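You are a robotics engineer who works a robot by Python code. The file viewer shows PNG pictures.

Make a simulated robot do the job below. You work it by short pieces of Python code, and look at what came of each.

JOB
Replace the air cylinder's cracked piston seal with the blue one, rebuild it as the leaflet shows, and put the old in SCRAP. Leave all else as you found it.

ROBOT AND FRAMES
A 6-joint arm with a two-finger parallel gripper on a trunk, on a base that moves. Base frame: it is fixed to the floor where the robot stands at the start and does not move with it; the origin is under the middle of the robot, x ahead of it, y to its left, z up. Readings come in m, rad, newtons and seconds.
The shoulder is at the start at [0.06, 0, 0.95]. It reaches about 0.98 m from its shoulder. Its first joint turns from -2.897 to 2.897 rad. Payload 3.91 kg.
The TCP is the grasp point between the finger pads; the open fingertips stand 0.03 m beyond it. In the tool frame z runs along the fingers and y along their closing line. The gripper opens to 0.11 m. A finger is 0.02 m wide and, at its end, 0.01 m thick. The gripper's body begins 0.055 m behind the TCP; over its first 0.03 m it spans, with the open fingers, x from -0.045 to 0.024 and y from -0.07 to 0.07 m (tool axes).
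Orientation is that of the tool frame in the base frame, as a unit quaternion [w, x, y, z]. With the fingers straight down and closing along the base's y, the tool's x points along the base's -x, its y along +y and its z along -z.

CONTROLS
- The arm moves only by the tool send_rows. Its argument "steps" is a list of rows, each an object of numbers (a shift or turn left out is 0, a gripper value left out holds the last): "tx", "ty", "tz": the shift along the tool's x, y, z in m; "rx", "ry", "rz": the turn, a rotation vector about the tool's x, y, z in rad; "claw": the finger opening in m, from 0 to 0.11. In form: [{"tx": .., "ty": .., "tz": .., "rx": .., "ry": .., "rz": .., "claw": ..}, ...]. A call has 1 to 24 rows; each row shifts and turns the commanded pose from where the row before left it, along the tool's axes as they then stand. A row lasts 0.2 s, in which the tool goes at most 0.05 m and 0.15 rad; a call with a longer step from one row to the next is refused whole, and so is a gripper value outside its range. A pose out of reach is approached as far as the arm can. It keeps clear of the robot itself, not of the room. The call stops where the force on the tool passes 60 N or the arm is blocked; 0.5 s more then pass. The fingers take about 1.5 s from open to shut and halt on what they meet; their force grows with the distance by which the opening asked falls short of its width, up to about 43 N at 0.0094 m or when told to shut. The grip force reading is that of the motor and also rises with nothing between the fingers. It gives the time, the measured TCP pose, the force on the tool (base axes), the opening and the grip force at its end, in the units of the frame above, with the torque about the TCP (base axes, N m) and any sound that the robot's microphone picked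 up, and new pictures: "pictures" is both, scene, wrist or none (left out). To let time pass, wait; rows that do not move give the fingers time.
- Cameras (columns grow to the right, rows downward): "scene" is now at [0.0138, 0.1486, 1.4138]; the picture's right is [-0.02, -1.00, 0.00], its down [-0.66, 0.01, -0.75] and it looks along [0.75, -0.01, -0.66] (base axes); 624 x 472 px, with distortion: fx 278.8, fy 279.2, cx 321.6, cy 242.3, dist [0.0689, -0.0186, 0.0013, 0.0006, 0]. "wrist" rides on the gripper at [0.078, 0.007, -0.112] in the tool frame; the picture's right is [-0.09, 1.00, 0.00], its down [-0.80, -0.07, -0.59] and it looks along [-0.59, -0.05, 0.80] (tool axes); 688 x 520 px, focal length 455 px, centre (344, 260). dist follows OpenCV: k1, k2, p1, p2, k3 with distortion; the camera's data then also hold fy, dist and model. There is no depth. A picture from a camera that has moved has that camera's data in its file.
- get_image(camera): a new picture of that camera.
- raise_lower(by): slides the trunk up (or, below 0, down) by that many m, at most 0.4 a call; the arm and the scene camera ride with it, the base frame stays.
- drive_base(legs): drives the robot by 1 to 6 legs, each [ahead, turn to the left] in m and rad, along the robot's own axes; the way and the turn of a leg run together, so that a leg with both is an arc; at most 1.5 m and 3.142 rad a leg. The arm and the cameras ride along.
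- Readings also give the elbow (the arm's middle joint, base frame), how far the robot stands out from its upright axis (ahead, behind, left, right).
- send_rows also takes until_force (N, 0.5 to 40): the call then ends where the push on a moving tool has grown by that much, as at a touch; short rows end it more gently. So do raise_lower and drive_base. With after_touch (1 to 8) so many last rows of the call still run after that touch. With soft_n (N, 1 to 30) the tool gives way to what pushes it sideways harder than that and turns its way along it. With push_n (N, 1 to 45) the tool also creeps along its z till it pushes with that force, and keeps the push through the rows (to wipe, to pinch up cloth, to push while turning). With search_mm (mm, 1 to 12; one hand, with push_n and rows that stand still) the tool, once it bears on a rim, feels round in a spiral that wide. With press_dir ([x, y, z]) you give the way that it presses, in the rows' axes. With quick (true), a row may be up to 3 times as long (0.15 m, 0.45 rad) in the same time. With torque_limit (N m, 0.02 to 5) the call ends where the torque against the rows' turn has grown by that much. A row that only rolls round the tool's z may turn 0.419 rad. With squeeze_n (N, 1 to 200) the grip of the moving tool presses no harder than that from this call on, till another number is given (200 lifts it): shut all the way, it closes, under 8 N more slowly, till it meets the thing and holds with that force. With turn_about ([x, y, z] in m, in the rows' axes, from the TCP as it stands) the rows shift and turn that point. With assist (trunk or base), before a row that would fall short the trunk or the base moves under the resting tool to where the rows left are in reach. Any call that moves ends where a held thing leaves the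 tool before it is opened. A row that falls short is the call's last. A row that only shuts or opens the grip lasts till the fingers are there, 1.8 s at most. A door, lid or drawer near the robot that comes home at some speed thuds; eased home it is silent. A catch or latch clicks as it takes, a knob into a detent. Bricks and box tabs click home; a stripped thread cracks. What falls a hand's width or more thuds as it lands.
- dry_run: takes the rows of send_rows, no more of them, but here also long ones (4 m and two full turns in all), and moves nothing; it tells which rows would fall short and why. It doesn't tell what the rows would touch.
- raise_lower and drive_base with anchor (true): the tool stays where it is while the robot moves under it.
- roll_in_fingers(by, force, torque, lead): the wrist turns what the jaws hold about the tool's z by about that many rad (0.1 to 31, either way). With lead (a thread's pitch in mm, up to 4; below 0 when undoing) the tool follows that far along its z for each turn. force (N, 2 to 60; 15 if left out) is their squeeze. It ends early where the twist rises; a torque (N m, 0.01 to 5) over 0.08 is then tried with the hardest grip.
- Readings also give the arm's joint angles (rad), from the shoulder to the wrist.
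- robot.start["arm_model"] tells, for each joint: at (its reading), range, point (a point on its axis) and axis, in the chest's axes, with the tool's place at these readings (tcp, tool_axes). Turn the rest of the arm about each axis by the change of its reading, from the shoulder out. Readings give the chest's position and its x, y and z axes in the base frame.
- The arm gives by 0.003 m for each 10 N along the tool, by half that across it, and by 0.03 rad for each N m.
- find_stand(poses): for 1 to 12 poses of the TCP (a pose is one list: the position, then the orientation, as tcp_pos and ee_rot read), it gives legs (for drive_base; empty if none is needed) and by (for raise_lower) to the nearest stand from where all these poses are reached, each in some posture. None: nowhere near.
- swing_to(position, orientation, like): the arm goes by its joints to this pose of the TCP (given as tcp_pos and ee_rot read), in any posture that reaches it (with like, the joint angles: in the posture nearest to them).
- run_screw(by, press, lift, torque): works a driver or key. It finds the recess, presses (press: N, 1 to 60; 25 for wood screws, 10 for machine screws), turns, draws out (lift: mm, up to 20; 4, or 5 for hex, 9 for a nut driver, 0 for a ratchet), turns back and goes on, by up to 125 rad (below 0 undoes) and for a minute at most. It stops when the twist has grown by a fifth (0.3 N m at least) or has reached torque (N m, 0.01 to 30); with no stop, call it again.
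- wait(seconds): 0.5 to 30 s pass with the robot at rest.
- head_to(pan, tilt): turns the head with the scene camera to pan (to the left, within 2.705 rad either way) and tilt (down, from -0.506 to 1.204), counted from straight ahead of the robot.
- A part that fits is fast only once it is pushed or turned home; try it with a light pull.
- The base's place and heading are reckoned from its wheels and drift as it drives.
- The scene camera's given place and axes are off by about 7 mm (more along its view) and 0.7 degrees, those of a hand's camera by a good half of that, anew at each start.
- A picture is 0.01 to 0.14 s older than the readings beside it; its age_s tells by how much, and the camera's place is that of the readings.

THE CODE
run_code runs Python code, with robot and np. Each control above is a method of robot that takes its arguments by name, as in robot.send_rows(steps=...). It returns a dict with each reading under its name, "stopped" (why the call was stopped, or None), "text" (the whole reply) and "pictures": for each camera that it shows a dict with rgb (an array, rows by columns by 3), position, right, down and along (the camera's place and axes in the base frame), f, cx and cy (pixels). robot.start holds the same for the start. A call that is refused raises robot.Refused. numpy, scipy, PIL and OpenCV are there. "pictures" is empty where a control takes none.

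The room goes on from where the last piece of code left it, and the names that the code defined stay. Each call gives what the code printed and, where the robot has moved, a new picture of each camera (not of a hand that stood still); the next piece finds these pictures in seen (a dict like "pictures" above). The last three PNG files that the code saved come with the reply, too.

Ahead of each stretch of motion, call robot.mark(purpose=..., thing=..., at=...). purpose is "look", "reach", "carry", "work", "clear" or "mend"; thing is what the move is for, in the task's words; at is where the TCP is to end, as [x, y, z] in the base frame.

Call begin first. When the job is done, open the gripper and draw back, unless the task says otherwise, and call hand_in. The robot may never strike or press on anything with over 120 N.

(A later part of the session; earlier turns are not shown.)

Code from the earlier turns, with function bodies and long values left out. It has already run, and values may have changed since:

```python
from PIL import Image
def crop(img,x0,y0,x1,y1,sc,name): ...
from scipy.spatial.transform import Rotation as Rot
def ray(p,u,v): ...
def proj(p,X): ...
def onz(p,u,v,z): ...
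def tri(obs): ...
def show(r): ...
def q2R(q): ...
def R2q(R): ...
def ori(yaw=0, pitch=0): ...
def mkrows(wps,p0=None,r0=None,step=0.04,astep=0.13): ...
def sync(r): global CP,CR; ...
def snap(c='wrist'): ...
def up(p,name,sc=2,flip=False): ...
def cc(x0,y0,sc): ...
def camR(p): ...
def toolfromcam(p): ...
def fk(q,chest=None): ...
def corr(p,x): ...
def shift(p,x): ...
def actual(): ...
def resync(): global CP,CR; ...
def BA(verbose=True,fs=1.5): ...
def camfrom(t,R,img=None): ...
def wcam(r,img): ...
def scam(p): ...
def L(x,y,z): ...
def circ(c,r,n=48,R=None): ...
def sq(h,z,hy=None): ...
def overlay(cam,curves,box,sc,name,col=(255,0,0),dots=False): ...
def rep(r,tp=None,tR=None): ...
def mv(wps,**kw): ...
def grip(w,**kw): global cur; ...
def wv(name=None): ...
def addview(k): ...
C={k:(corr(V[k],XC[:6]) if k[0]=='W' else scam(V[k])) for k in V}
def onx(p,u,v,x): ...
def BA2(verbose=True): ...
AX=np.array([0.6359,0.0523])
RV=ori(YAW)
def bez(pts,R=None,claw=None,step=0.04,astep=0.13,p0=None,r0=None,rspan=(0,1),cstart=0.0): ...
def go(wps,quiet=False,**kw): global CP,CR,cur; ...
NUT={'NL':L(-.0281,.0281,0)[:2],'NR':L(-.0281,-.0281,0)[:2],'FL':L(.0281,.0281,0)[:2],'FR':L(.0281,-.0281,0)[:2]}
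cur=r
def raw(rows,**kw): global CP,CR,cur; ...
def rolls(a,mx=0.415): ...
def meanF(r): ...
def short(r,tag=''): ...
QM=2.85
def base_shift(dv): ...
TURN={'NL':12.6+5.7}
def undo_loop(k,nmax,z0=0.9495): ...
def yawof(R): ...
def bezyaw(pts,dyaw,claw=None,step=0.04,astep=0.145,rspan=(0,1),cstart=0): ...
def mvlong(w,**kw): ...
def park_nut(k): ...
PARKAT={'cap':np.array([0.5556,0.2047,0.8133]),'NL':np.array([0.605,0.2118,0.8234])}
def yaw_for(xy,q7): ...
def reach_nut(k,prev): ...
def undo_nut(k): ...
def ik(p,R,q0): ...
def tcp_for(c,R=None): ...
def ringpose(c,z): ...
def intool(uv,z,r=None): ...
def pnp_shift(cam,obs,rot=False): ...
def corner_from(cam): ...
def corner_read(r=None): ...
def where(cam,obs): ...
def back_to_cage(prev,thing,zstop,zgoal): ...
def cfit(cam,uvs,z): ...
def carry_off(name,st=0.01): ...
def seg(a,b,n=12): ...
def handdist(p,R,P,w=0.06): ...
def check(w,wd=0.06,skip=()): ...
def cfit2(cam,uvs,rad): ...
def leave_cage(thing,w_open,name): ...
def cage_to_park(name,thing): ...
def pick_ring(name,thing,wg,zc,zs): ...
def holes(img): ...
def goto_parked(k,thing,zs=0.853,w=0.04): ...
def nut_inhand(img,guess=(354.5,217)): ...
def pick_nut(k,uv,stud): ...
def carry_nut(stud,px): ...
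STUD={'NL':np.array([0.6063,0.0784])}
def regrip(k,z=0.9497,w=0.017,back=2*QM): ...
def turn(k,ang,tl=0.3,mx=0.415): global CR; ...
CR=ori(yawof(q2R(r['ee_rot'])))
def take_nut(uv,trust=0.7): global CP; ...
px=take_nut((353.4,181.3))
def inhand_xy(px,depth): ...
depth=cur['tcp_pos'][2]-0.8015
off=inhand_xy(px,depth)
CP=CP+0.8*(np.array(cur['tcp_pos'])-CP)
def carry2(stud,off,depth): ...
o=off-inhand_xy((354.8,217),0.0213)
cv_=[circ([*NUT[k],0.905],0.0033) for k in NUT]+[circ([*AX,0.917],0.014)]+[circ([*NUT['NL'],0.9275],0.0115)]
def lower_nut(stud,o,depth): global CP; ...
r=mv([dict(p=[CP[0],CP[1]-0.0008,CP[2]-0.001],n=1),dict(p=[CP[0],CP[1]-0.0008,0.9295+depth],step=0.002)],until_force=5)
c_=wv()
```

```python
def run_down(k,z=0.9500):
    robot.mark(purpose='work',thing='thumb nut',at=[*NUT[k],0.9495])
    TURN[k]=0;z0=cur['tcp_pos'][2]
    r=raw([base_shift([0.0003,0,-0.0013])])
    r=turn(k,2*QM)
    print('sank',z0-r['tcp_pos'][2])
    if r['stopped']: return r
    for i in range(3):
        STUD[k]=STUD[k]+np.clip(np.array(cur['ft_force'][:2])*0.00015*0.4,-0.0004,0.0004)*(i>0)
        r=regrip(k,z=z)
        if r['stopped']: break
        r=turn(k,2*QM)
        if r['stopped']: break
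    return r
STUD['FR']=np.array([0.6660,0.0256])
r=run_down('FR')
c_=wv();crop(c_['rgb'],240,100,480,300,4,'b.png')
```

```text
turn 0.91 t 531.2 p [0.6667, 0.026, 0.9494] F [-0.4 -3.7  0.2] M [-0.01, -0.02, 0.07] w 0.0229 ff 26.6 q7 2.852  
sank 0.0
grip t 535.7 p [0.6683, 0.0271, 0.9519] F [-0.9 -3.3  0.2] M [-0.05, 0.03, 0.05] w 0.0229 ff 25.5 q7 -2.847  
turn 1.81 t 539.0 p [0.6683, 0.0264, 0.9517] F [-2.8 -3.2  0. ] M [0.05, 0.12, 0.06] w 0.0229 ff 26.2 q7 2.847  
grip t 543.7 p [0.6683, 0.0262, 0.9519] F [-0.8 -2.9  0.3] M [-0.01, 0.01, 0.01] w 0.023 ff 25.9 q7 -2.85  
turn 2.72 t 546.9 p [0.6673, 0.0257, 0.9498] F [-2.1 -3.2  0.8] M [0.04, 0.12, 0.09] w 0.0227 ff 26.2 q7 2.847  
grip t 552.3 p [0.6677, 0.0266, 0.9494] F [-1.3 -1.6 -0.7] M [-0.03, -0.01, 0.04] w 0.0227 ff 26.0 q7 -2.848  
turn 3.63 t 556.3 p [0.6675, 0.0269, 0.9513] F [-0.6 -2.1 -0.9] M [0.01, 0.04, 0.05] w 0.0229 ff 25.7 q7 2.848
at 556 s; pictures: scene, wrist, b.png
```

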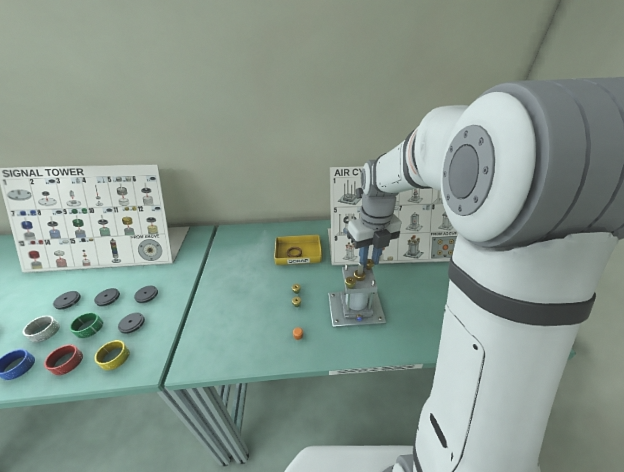

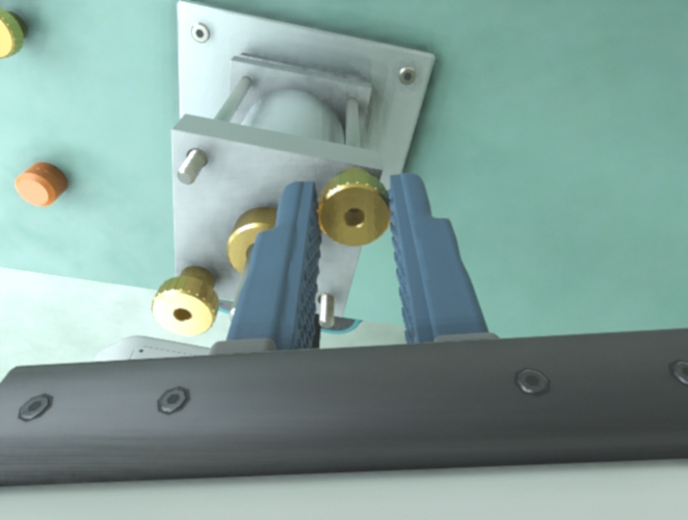

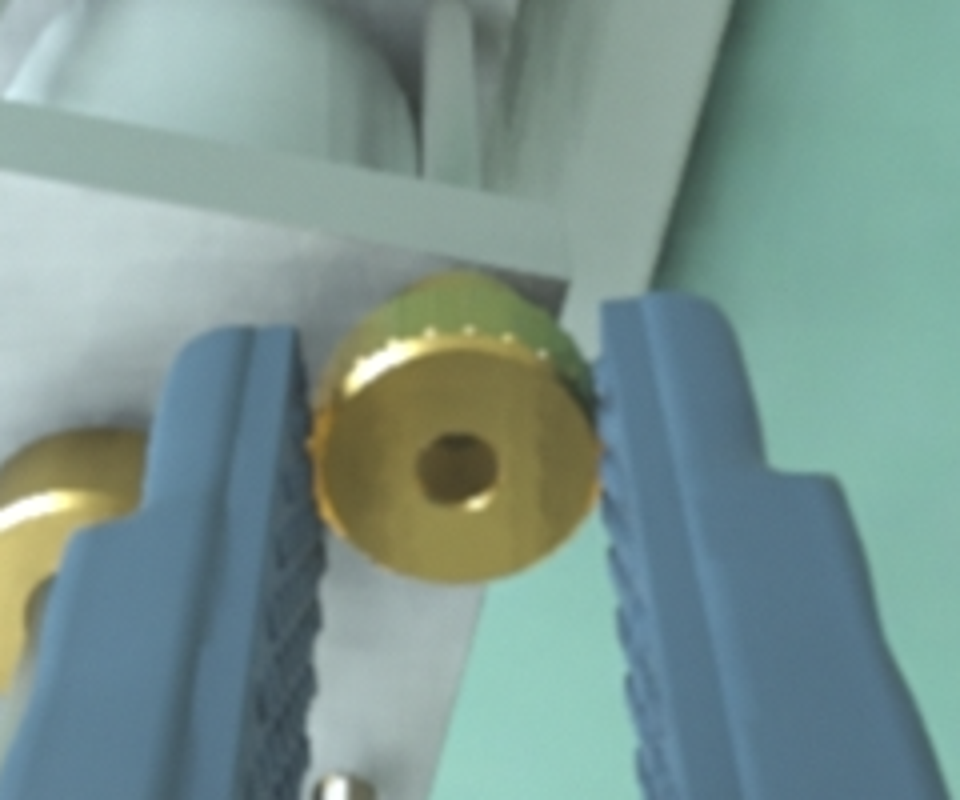

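```python
robot.mark(purpose='mend',thing='thumb nut',at=[*NUT['FR'],0.9495])
print(STUD,CP)
STUD['FR']=STUD['FR']+[-0.0007,-0.0005]
r=regrip('FR',z=0.9510)
z0=r['tcp_pos'][2]
r=raw([dict()]*3+rolls(2*QM)+[dict()],push_n=5);short(r,'push+turn');print(r['tcp_pos'][2]-z0);print(r['text'])
c_=wv();crop(c_['rgb'],240,100,480,300,4,'b.png')
```

```text
{'NL': array([0.6063, 0.0784]), 'FR': array([0.6657, 0.0252])} [0.6657 0.0252 0.95  ]
grip t 560.7 p [0.6664, 0.0256, 0.9526] F [ 3.3 -0.9  0.4] M [0.02, -0.02, 0.0] w 0.0229 ff 26.0 q7 -2.852  
push+turn t 565.0 p [0.6648, 0.0253, 0.9449] F [ 0.4 -0.4  2.7] M [0.02, 0.02, 0.14] w 0.023 ff 23.1 q7 2.848  
-0.00770000000000004
time: 565.0
tcp_pos: [0.6648, 0.0253, 0.9449]
ee_rot: [0.001, 0.984, 0.175, 0.001]
ft_force: [0.4, -0.4, 2.7]
moment: [0.02, 0.02, 0.14]
width: 0.023
finger_force: 23.1
joint angles: [-0.058, 0.213, 0.0, 1.977, -0.002, 0.951, 2.848]
elbow: [0.3418, 0.0065, 1.3352]
joints allow a turn about the tool's z of: [0.175, -5.76]
trunk travel left (down, up): [-0.375, 0.235]
robot x, y, heading: [0.1612, -0.0024, 0.002]
stands out: [0.605, 0.26, 0.263, 0.263]
chest position: [0.1612, -0.0009, 0.9495]
chest axes: [[1.0, 0.001, 0.0001], [-0.001, 1.0, 0.0], [-0.0001, 0.0, 1.0]]
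head pan, tilt: [-0.016, 0.721]
at 565 s; pictures: scene, wrist, b.png
```

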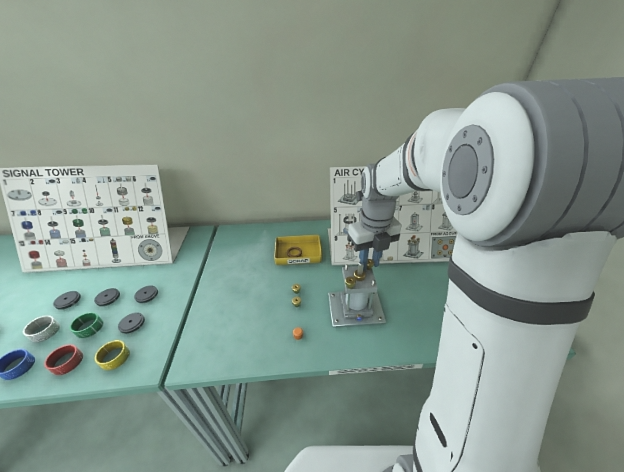

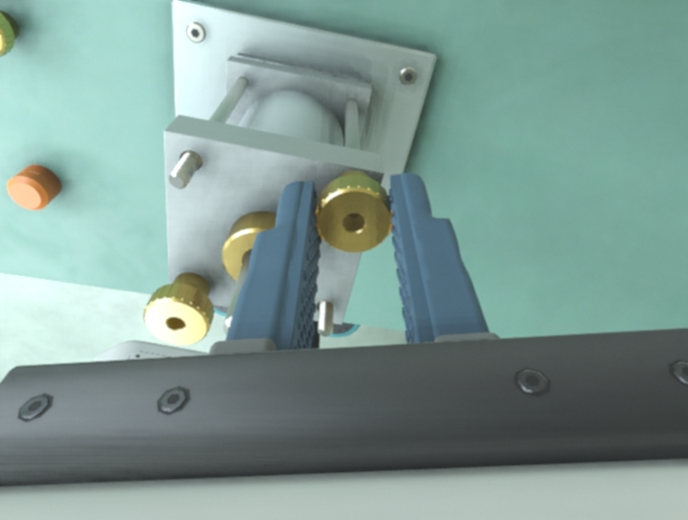

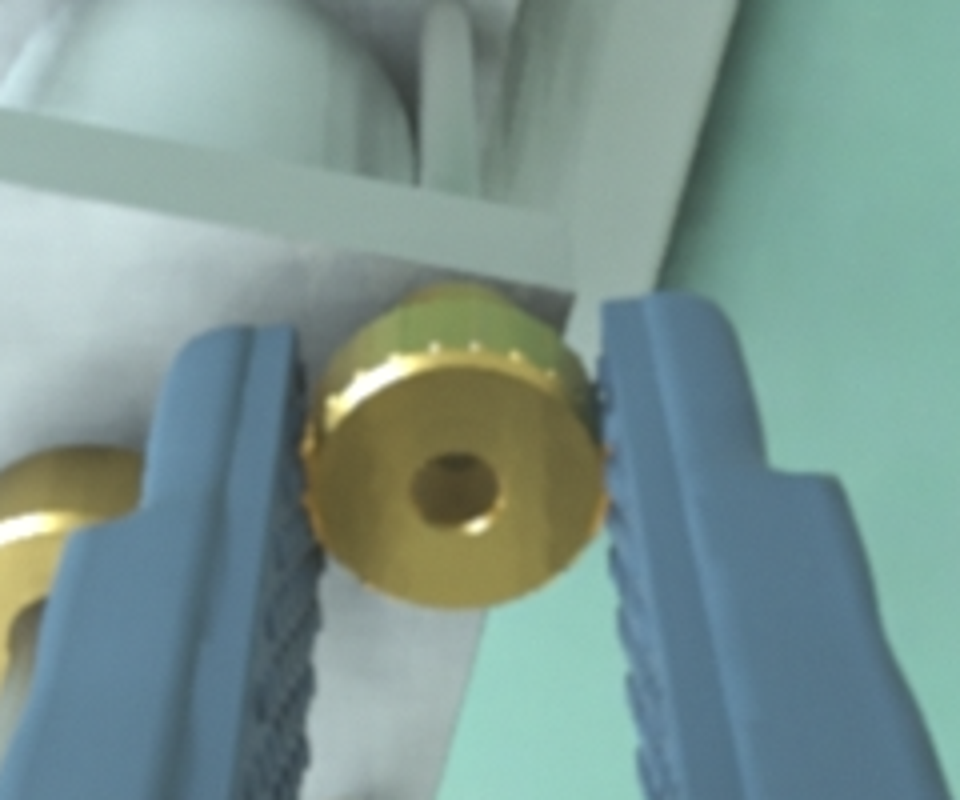

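```python
sync(r)
c_=wv('FRchk')
cv_=[circ([*NUT[k],0.905],0.0033) for k in ('FL','NR')]+[circ([*AX,0.917],0.014)]+[circ([*NUT[k],0.9275],0.0115) for k in ('NL','FR')]+[circ([*NUT[k],0.9275],0.003) for k in ('NL','FR')]
overlay(c_,cv_,(120,100,440,370),4,'b.png')
print(list(C.keys()))
```

```text
['W0', 'W1', 'S0', 'S2', 'W2', 'W3', 'W4', 'W5', 'W6', 'W7', 'W8', 'W9', 'W10', 'W11', 'W12', 'W13', 'W14', 'W15', 'W16', 'W17', 'W18', 'W19', 'W20', 'W21', 'W22', 'W23', 'W24', 'W25', 'W26', 'W27', 'W28', 'W29', 'W30', 'W31', 'W32', 'W33', 'W34', 'W35', 'W36', 'W37', 'W38', 'W39', 'W40', 'W41', 'W42', 'W43', 'W44', 'W45', 'W46', 'W47', 'W48', 'W49', 'W50', 'W51', 'W52', 'W53', 'W54', 'W55', 'W56', 'W57', 'W58', 'W59', 'W60', 'W61', 'W62', 'W63', 'W64', 'W65', 'W66', 'W67', 'W68', 'W69', 'W70', 'W71', 'W72', 'W73', 'pFR', 'cFR', 'FRchk']
at 565 s; pictures: b.png
```

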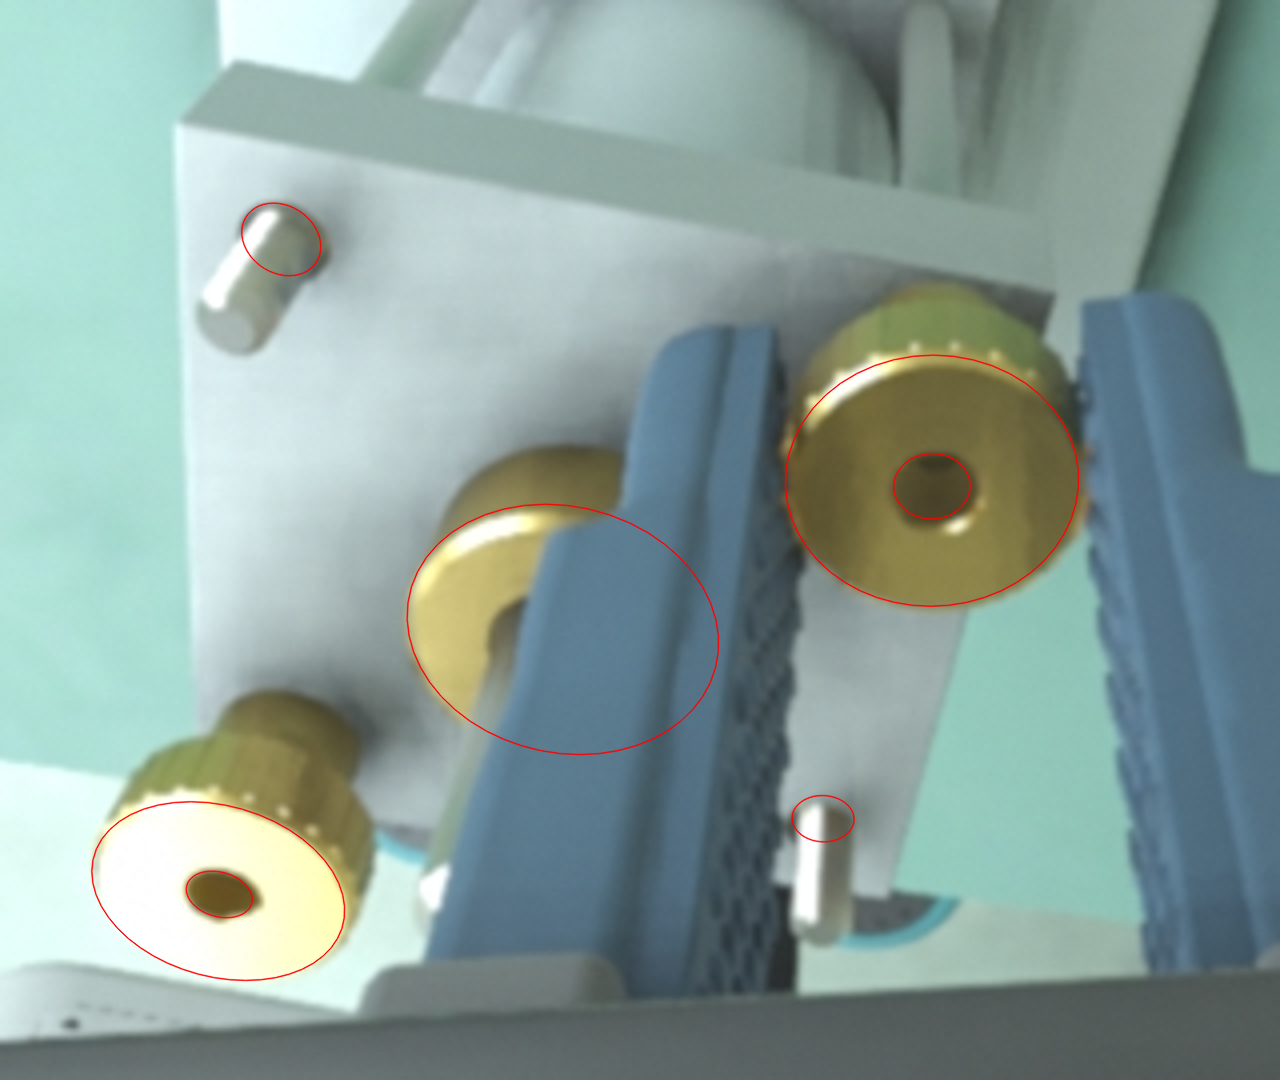

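```python
robot.mark(purpose='work',thing='thumb nut',at=[*NUT['FR'],0.9495])
CR=ori(yawof(CR))
row=base_shift([0.0007,0.0005,0.0045]);row['claw']=0.0268
r=raw([dict(claw=0.0268),row,dict(claw=0.031,rz=-0.4),dict(rz=-0.4),dict(rz=-0.4),dict(claw=0.012)]);short(r,'grip')
imgs=[wv()['rgb']]
r=turn('FR',0.65,tl=0.45,mx=0.1)
imgs.append(wv()['rgb'])
Image.fromarray(np.hstack([np.array(Image.fromarray(im[160:260,305:405]).resize((600,600),Image.BICUBIC)) for im in imgs])).save('b.png')
```

```text
grip t 567.2 p [0.6662, 0.027, 0.947] F [ 1.4 -0.2 -0.3] M [-0.03, -0.02, 0.07] w 0.0226 ff 42.7 q7 1.649  
turn 3.73 t 569.8 p [0.6663, 0.0261, 0.9472] F [2.7 0.8 0.8] M [0.01, -0.02, 0.23] w 0.0225 ff 42.8 q7 2.288
at 570 s; pictures: scene, wrist, b.png
```

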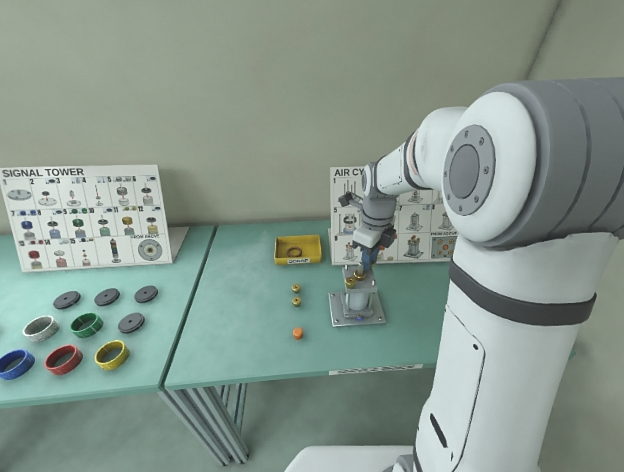

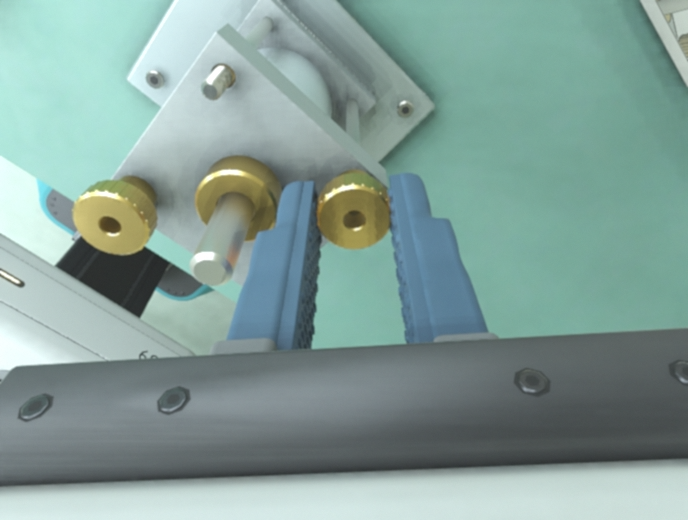

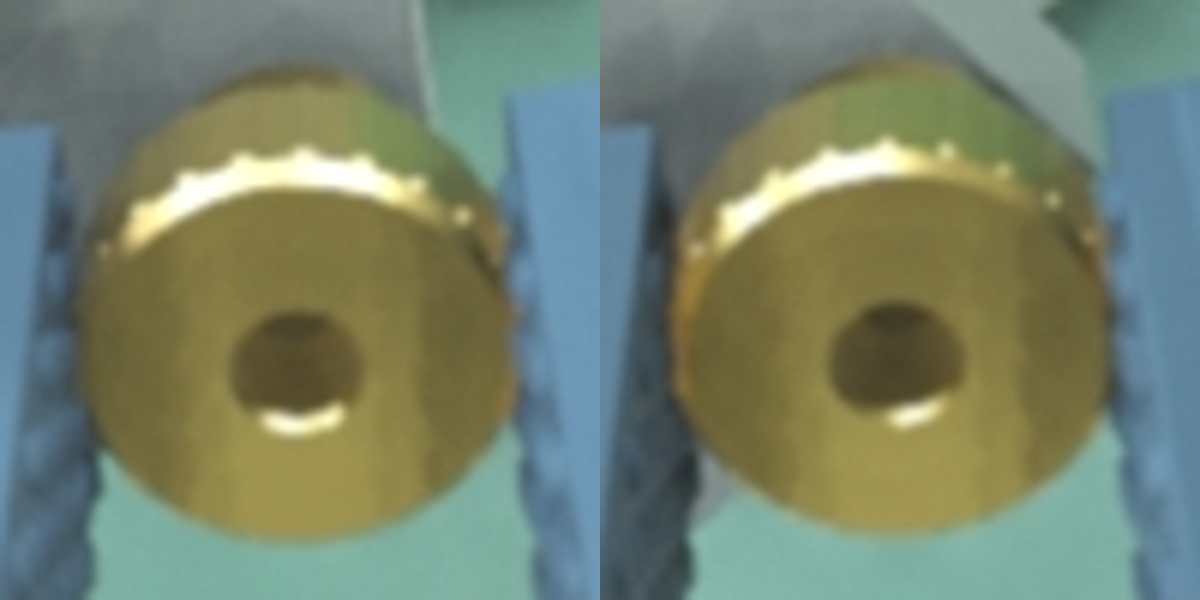

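```python
robot.mark(purpose='clear',thing='thumb nut',at=[*NUT['FR'],0.992])
CP=np.array([0.6660,0.0262,0.9475])
r=raw([dict(claw=0.030)]);short(r,'open')
CR=ori(yawof(q2R(r['ee_rot'])))
PARKAT['FL'][:2]=onz(C['pFR'],346.3,52.3,0.8015)[:2];print(PARKAT['FL'])
r=goto_parked('FL','thumb nut')
c_=wv('pFL');
overlay(c_,[circ([*PARKAT[k][:2],0.8015],0.0115) for k in ('FL','NR')],(240,60,480,330),4,'b.png')
```

```text
open t 570.5 p [0.6664, 0.0263, 0.9469] F [0.53 0.35 0.37] M [-0.01, 0.02, -0.02] w 0.03 ff 0.0 q7 2.3  
[0.694  0.216  0.8225]
stop: None | t 576.0 F [0.5, 0.4, 0.8] M [-0.02, 0.0, 0.01] w 0.0396 ff 0.1
   at [0.6952 0.2151 0.8534] z-axis [-0.004 -0.006 -1.   ] yaw 3.7 q [-0.429, 0.503, 0.0, 1.82, -0.003, 0.826, 0.368] err mm [ 1.2 -0.9  0.4] rot [-0.006  0.004 -0.006]
at 576 s; pictures: scene, wrist, b.png
```

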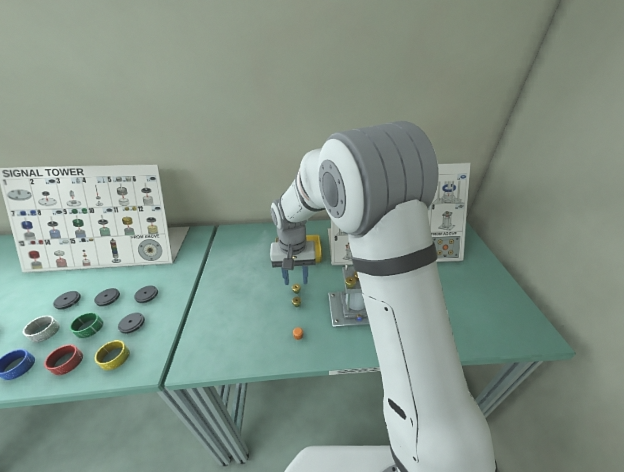

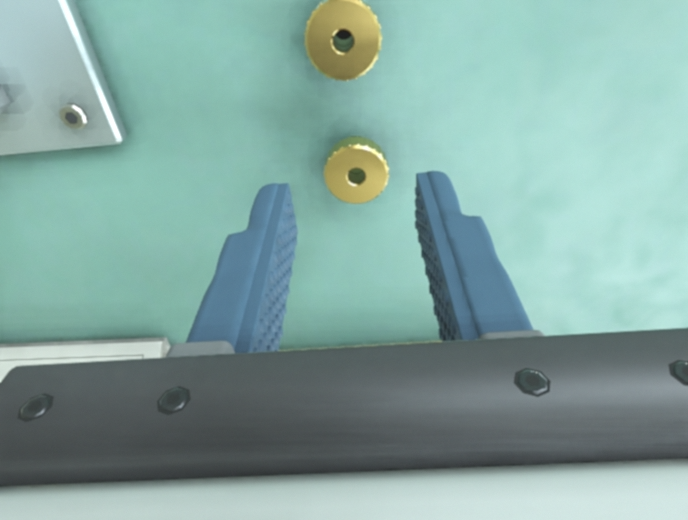

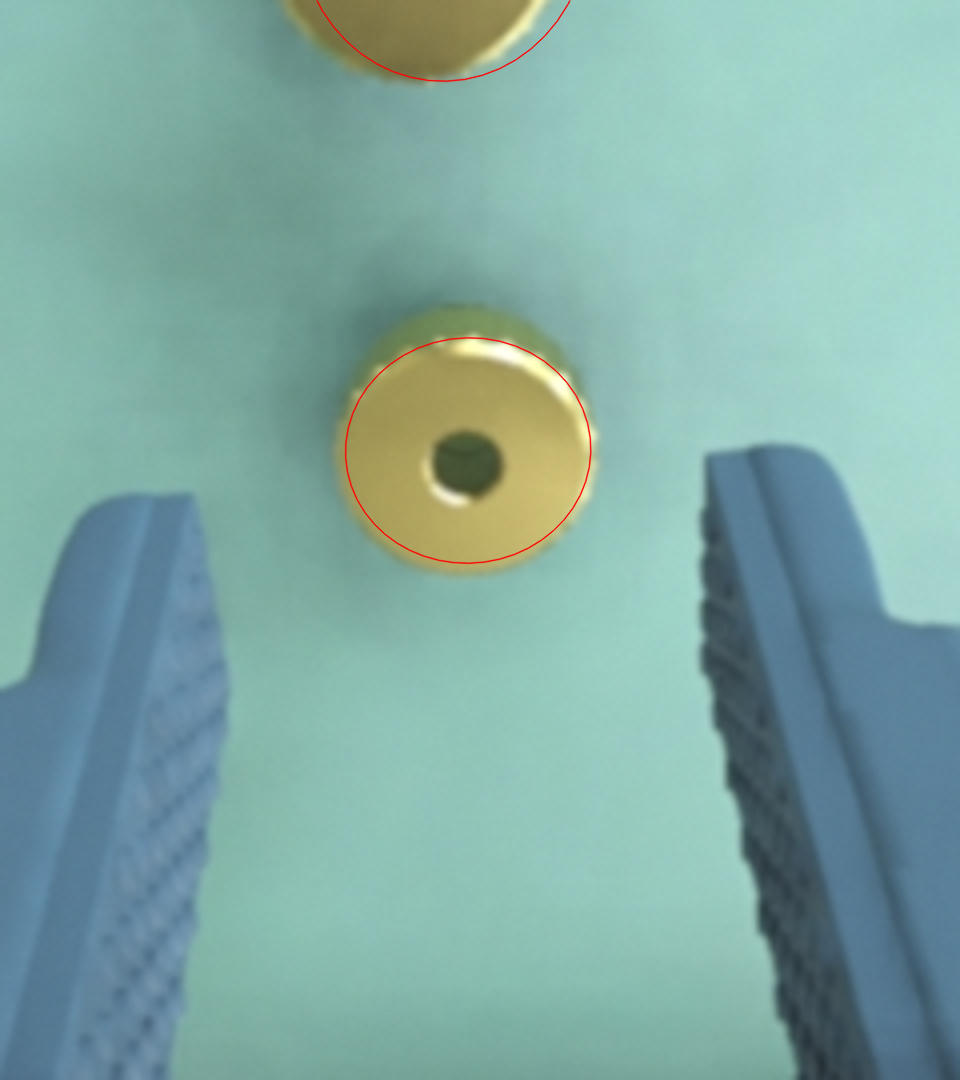

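```python
px=take_nut((356.2,175.8),trust=0.3)
depth=cur['tcp_pos'][2]-0.8015
o=inhand_xy(px,depth)-inhand_xy((354.8,217),0.0213);print(depth,o)
assert 0.021<cur['width']<0.0245 and abs(o[0])<0.003
r=carry2('NR',o,depth)
c_=wv('cNR')
cv_=[circ([*NUT[k],0.905],0.0033) for k in ('NR','FL')]+[circ([*AX,0.917],0.014)]+[circ([*NUT[k],0.9275],0.0115) for k in ('NL','FR')]
overlay(c_,cv_,(120,0,520,300),3,'b.png')
```

```text
nut at [0.6948 0.2157 0.8015]
stop: None | t 577.5 F [-0.9, 0.3, 0.6] M [0.04, -0.01, -0.02] w 0.0337 ff 0.0
   at [0.6963 0.2156 0.8213] z-axis [-0.004 -0.006 -1.   ] yaw 3.7 q [-0.426, 0.553, 0.0, 1.836, -0.003, 0.759, 0.367] err mm [ 1.5 -0.1 -1.5] rot [-0.006  0.004 -0.006]
stop: None | t 578.2 F [1.2, 1.0, 0.5] M [0.01, 0.02, 0.0] w 0.0228 ff 25.8
   at [0.6959 0.2169 0.8219] z-axis [ 0.006 -0.006 -1.   ] yaw 3.6 q [-0.429, 0.55, 0.0, 1.84, -0.01, 0.749, 0.374] err mm [ 1.1  1.2 -0.9] rot [-0.006 -0.006 -0.008]
   > mean force: [0.02, 0.18, 0.07]
in hand px [354.8208 214.9642]
0.020399999999999974 [ 0.0013  0.0001 -0.0009]
stop: None | t 583.1 F [0.1, -0.6, -1.0] M [0.01, 0.0, 0.01] w 0.0227 ff 26.1
   at [0.6086 0.0229 0.9707] z-axis [-0.003 -0.006 -1.   ] yaw 166.3 q [-0.063, 0.052, 0.0, 2.1, -0.005, 0.991, -2.836] err mm [ 0.   0.3 -1.7] rot [-0.006  0.003 -0.003]
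at 583 s; pictures: scene, wrist, b.png
```

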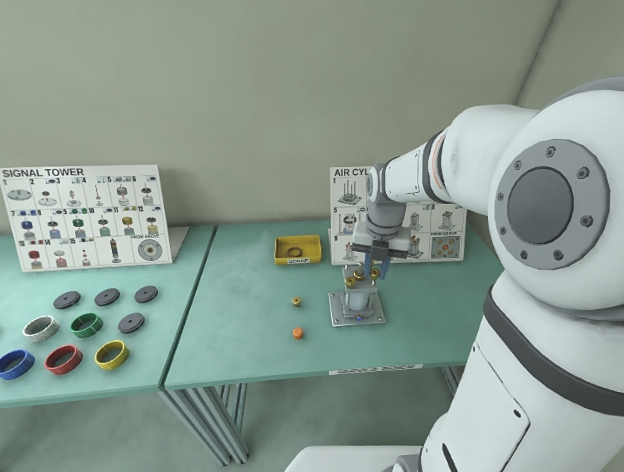

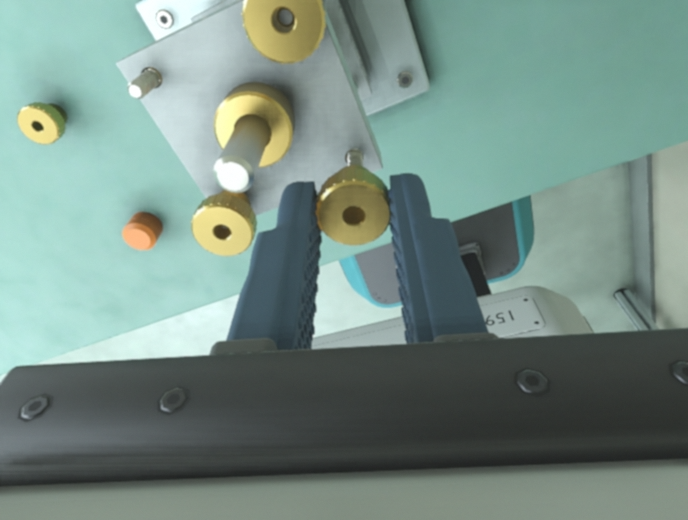

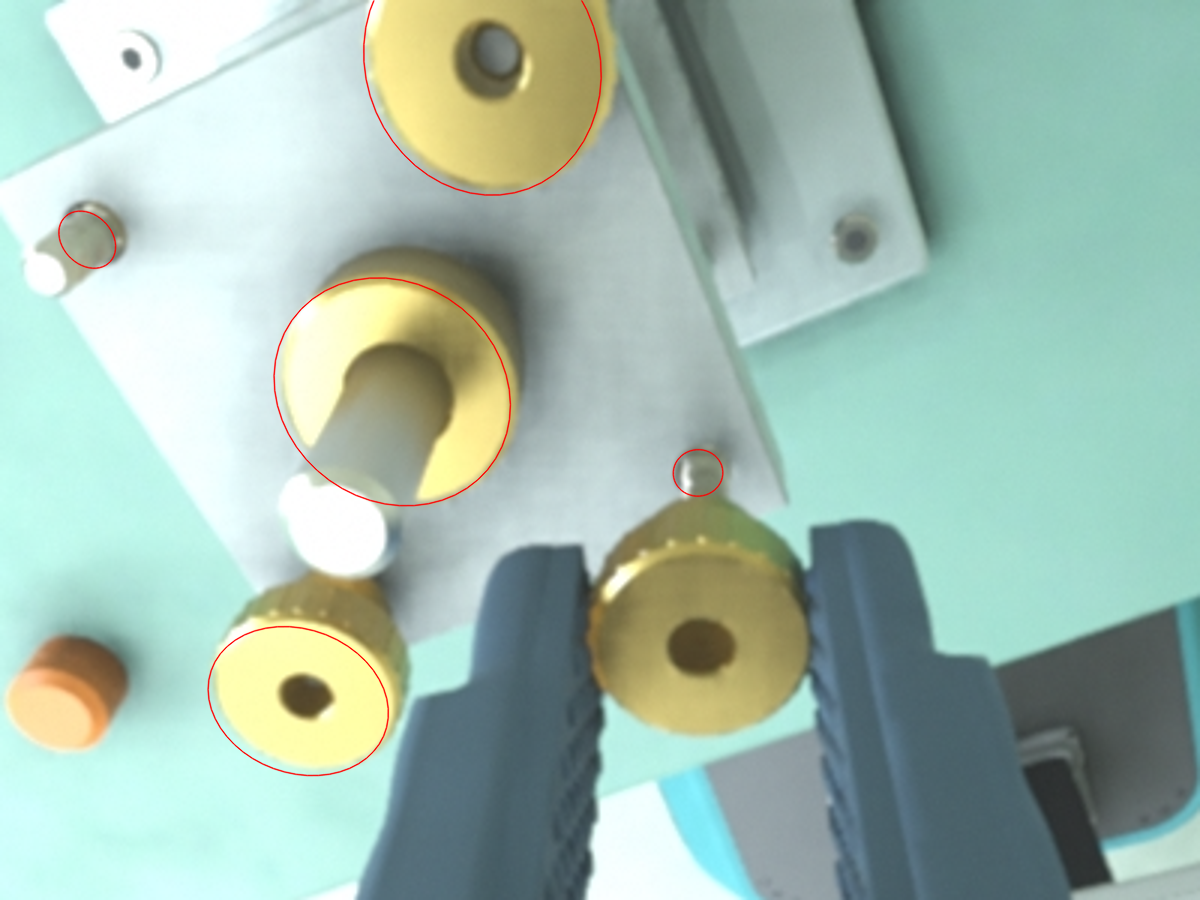

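```python
yw=yawof(CR);CR=Rot.from_rotvec([-0.004,0.001,0])*CR
x,y=CP[0]+0.0003,CP[1]-0.0009
r=mv([dict(p=[x,y,0.9485+depth],R=ori(yw),n=2),dict(p=[x,y,0.9295+depth],step=0.0025)],until_force=5)
print('nut top at',r['tcp_pos'][2]-depth,CP)
c_=wv();crop(c_['rgb'],240,100,480,300,4,'b.png')
```

```text
stop: stopped in row 10: the force on the tool changed by as much as was asked; the commanded pose now lies on the row's line, as far along as the tool got | t 585.7 F [-0.6, 1.1, -0.4] M [0.03, 0.0, 0.05] w 0.0227 ff 26.1
   at [0.6083 0.0214 0.9508] z-axis [ 0.001  0.006 -1.   ] yaw 166.2 q [-0.052, 0.077, 0.0, 2.131, 0.007, 0.934, -2.852] err mm [-0.6 -0.3  0.9] rot [ 0.006 -0.001 -0.005]
nut top at 0.9304 [0.6089 0.0217 0.9508]
at 586 s; pictures: scene, wrist, b.png
```

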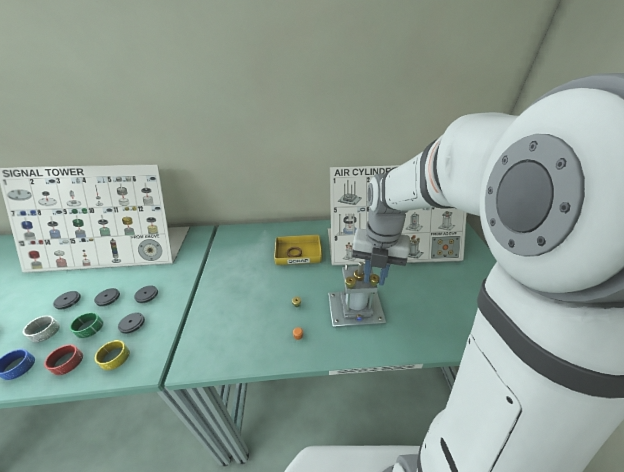

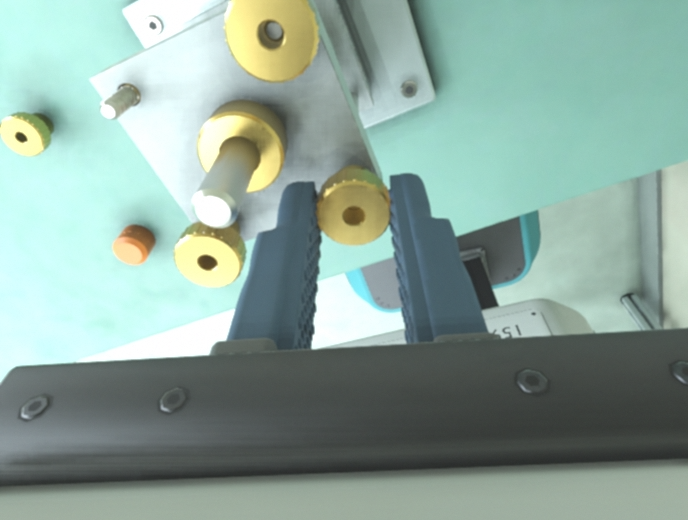

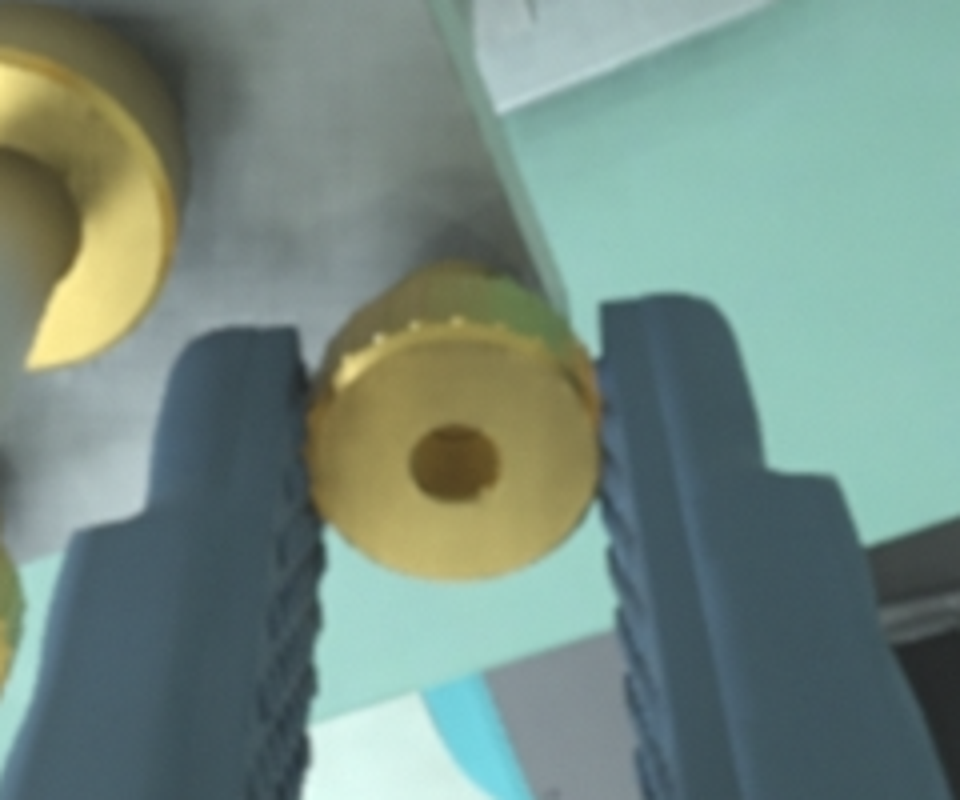

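```python
def screw_on(k,z=0.9502):
    robot.mark(purpose='work',thing='thumb nut',at=[*NUT[k],0.9495])
    TURN[k]=0;z0=cur['tcp_pos'][2]
    r=raw([base_shift([0.0003,0,-0.0015])])
    r=turn(k,2*QM)
    print('sank',z0-r['tcp_pos'][2])
    if r['stopped']: return r
    for i in range(4):
        STUD[k]=STUD[k]+np.clip(np.array(cur['ft_force'][:2])*0.00015*0.4,-0.0004,0.0004)*(i>0)
        r=regrip(k,z=z,w=0.017 if i<2 else 0.012)
        if r['stopped']: break
        r=turn(k,2*QM,tl=0.3 if i<2 else 0.2,mx=0.415 if i<3 else 0.25)
        if r['stopped'] or r['moment'][2]>0.13: break
    return r
STUD['NR']=np.array([0.6100,0.0219])
r=screw_on('NR')
c_=wv('NRchk')
cv_=[circ([*NUT[k],0.905],0.0033) for k in ('FL',)]+[circ([*AX,0.917],0.014)]+[circ([*NUT[k],0.9275],rr) for k in ('NL','FR','NR') for rr in (0.003,0.0115)]
overlay(c_,cv_,(150,30,560,350),3,'b.png')
```

```text
turn 0.91 t 589.3 p [0.6098, 0.0215, 0.9502] F [-0.4 -4.2 -0.4] M [-0.02, -0.02, -0.02] w 0.0227 ff 26.2 q7 2.861  
sank 0.0005999999999999339
grip t 593.6 p [0.6105, 0.0211, 0.952] F [-0.7 -1.   2. ] M [0.0, -0.01, 0.0] w 0.0227 ff 25.7 q7 -2.85  
turn 1.82 t 597.3 p [0.6105, 0.0215, 0.9499] F [-1.2 -2.5 -2.5] M [-0.13, -0.03, 0.02] w 0.0227 ff 25.4 q7 2.855  
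grip t 602.8 p [0.61, 0.0222, 0.9531] F [-0.2 -4.3  4.9] M [-0.03, 0.03, 0.02] w 0.0229 ff 26.0 q7 -2.847  
turn 2.73 t 606.1 p [0.6113, 0.0218, 0.9506] F [ 2.9 -3.7 -0.3] M [-0.01, 0.0, 0.03] w 0.0229 ff 25.5 q7 2.859  
grip t 610.8 p [0.6113, 0.0215, 0.9502] F [ 0.6 -1.  -0.7] M [-0.02, 0.03, 0.0] w 0.0224 ff 43.0 q7 -2.848  
turn 3.63 t 614.1 p [0.6109, 0.0226, 0.9505] F [ 1.8 -0.7 -0.1] M [0.0, 0.0, 0.05] w 0.0224 ff 42.7 q7 2.854  
grip t 618.4 p [0.6116, 0.0218, 0.9505] F [-1.4 -2.8  1.3] M [-0.02, 0.02, -0.04] w 0.0226 ff 43.0 q7 -2.854  
turn 3.94 t 620.7 p [0.6111, 0.0218, 0.9503] F [-0.7 -0.3 -0.2] M [0.07, -0.01, -0.09] w 0.0221 ff 43.0 q7 -0.925 stopped in row 10: the torque grew by the amount asked; the commanded pose is now the measured one
at 621 s; pictures: scene, wrist, b.png
```

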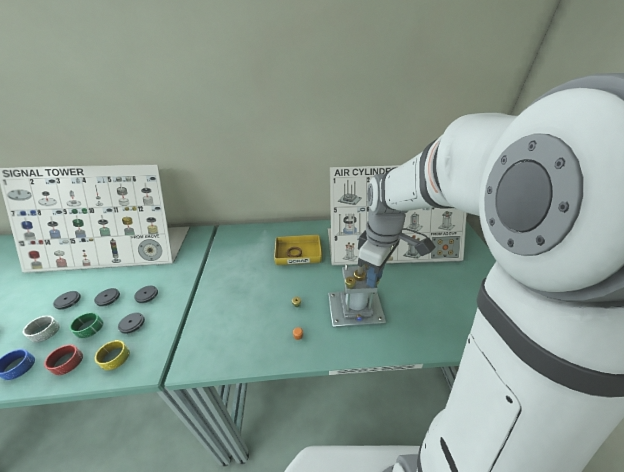

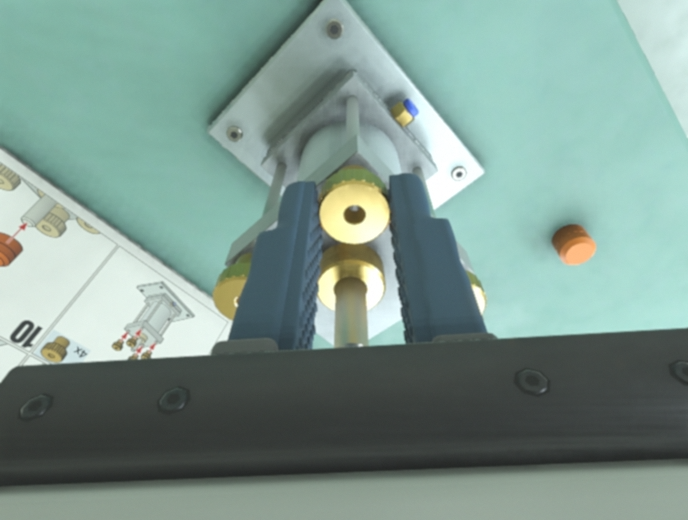

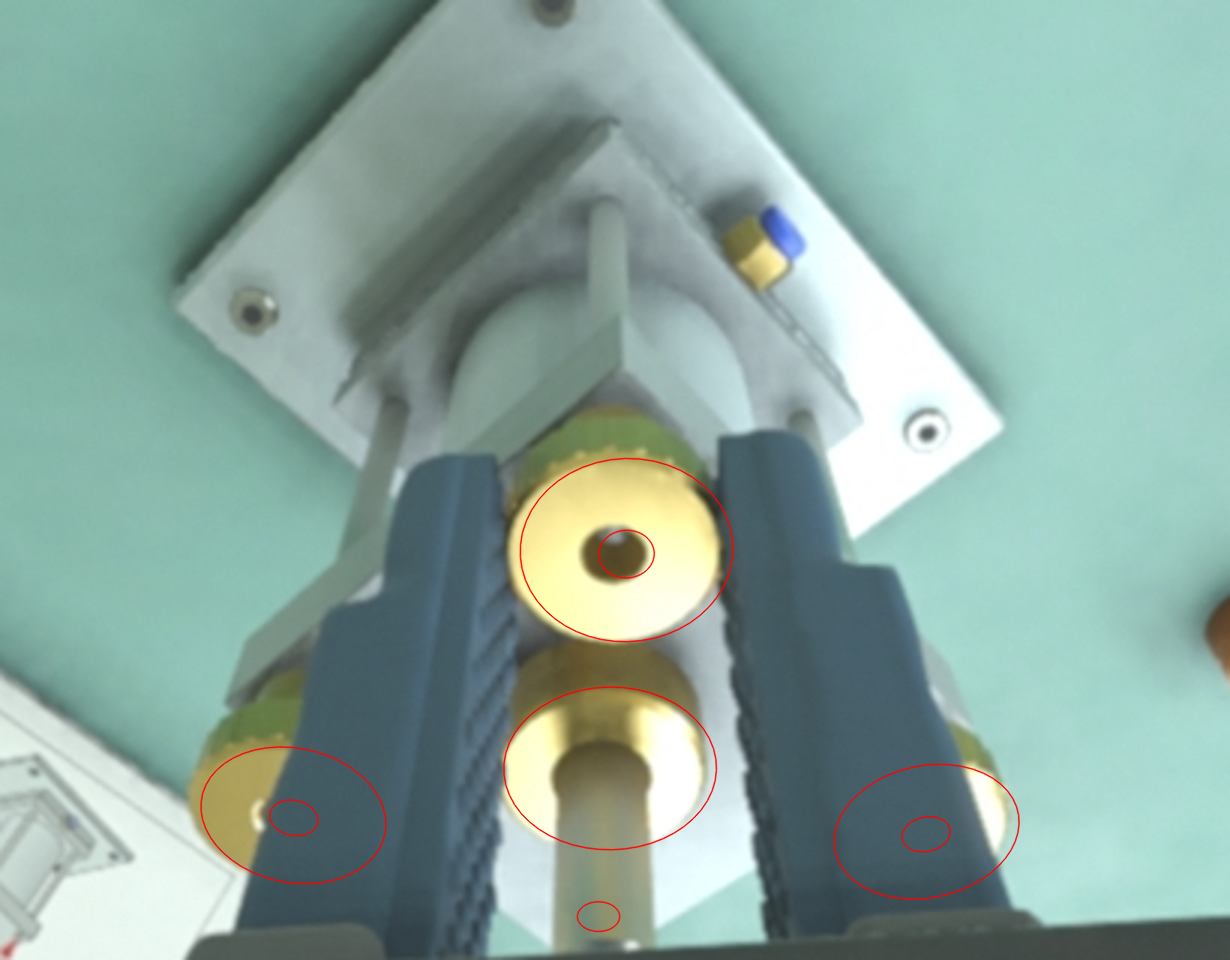

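```python
sync(r);CR=ori(yawof(CR)) if False else CR
imgs=[wv()['rgb']]
r=turn('NR',0.46,tl=0.45,mx=0.08)
imgs.append(wv()['rgb'])
Image.fromarray(np.hstack([np.array(Image.fromarray(im[160:260,305:405]).resize((600,600),Image.BICUBIC)) for im in imgs])).save('b.png')
```

```text
turn 4.01 t 623.1 p [0.6112, 0.0222, 0.9502] F [ 0.  -3.5  0.3] M [-0.02, 0.02, 0.27] w 0.0226 ff 43.5 q7 -0.464
at 623 s; pictures: scene, wrist, b.png
```

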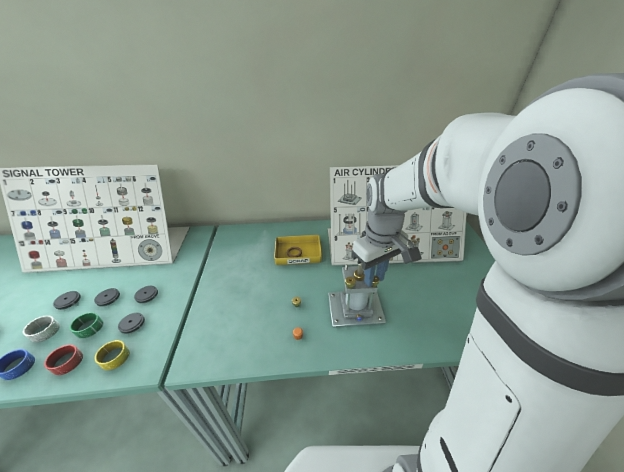

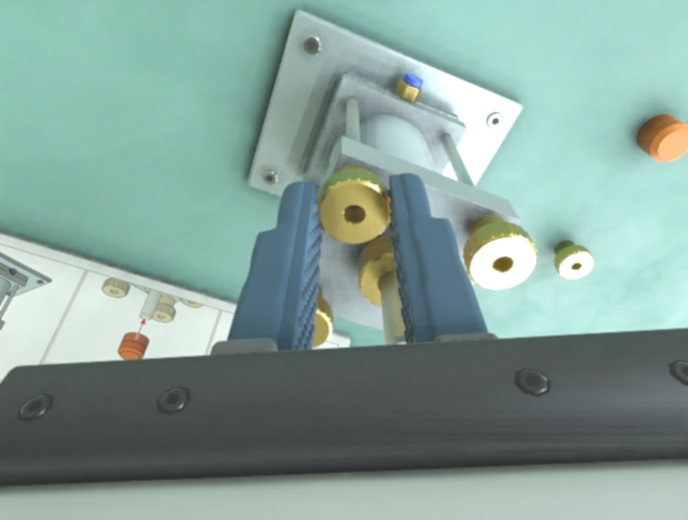

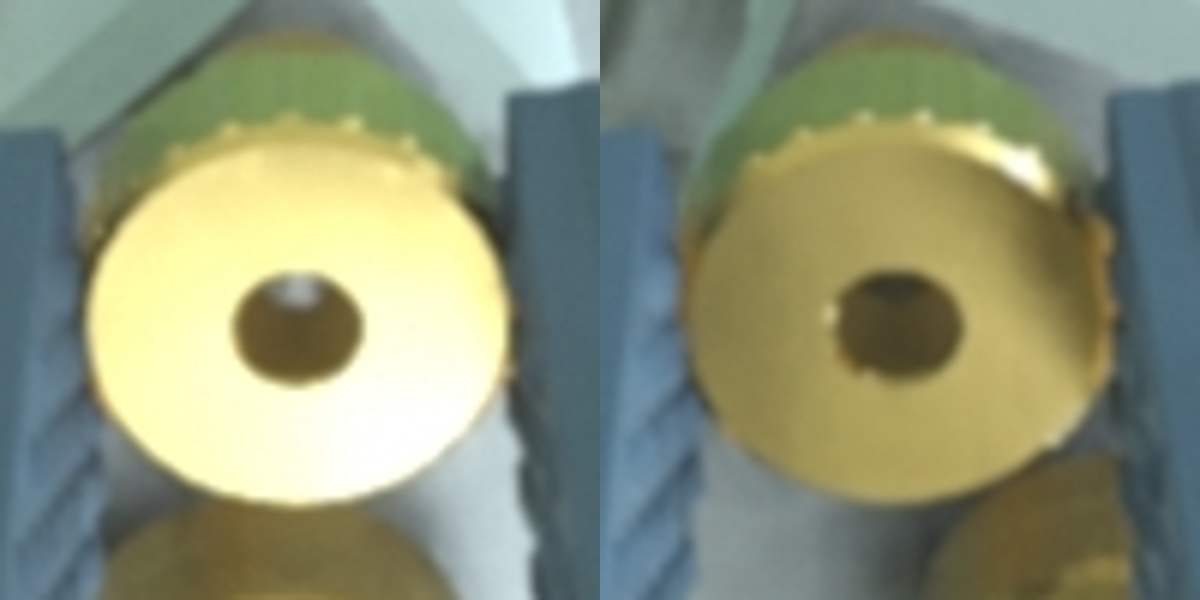

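```python
robot.mark(purpose='clear',thing='thumb nut',at=[*NUT['NR'],0.992])
r=raw([dict(claw=0.031)]);short(r,'open');print(CP)
PARKAT['NR'][:2]=onz(C['pFL'],343.0,40.8,0.8015)[:2];print(PARKAT['NR'])
Rk=CR
def goto_parked2(k,thing,zs=0.853,w=0.04):
    pp=PARKAT[k];x,y=pp[:2]
    robot.mark(purpose='reach',thing=thing,at=list(pp))
    upp=np.array([CP[0],CP[1],0.992])
    ww=[dict(p=upp,R=CR,step=0.025)]+bez([upp+[0,0,0.05],[x,y,1.04],[x,y,0.92],[x,y,zs+0.007]],RV,p0=upp,r0=CR,claw=w,cstart=0.2)+[dict(p=[x,y,zs],n=1)]
    return mv(ww)
r=goto_parked2('NR','thumb nut')
c_=wv('pNR');
overlay(c_,[circ([*PARKAT[k][:2],0.8015],0.0115) for k in ('NR',)],(240,60,480,330),4,'b.png')
```

```text
open t 624.0 p [0.6116, 0.0229, 0.9506] F [-0.12 -0.51  0.3 ] M [0.01, 0.01, -0.03] w 0.0308 ff 0.0 q7 -0.464  
[0.6111 0.0218 0.9503]
[0.6481 0.2121 0.8233]
stop: None | t 626.7 F [0.5, -0.5, 1.1] M [0.02, 0.01, -0.01] w 0.0399 ff 0.1
   at [0.6479 0.2131 0.8525] z-axis [ 0.   -0.01 -1.  ] yaw 4.4 q [-0.468, 0.414, 0.0, 1.974, -0.016, 0.757, 0.403] err mm [-0.2  1.  -0.5] rot [-0.01  -0.     0.006]
at 627 s; pictures: scene, wrist, b.png
```

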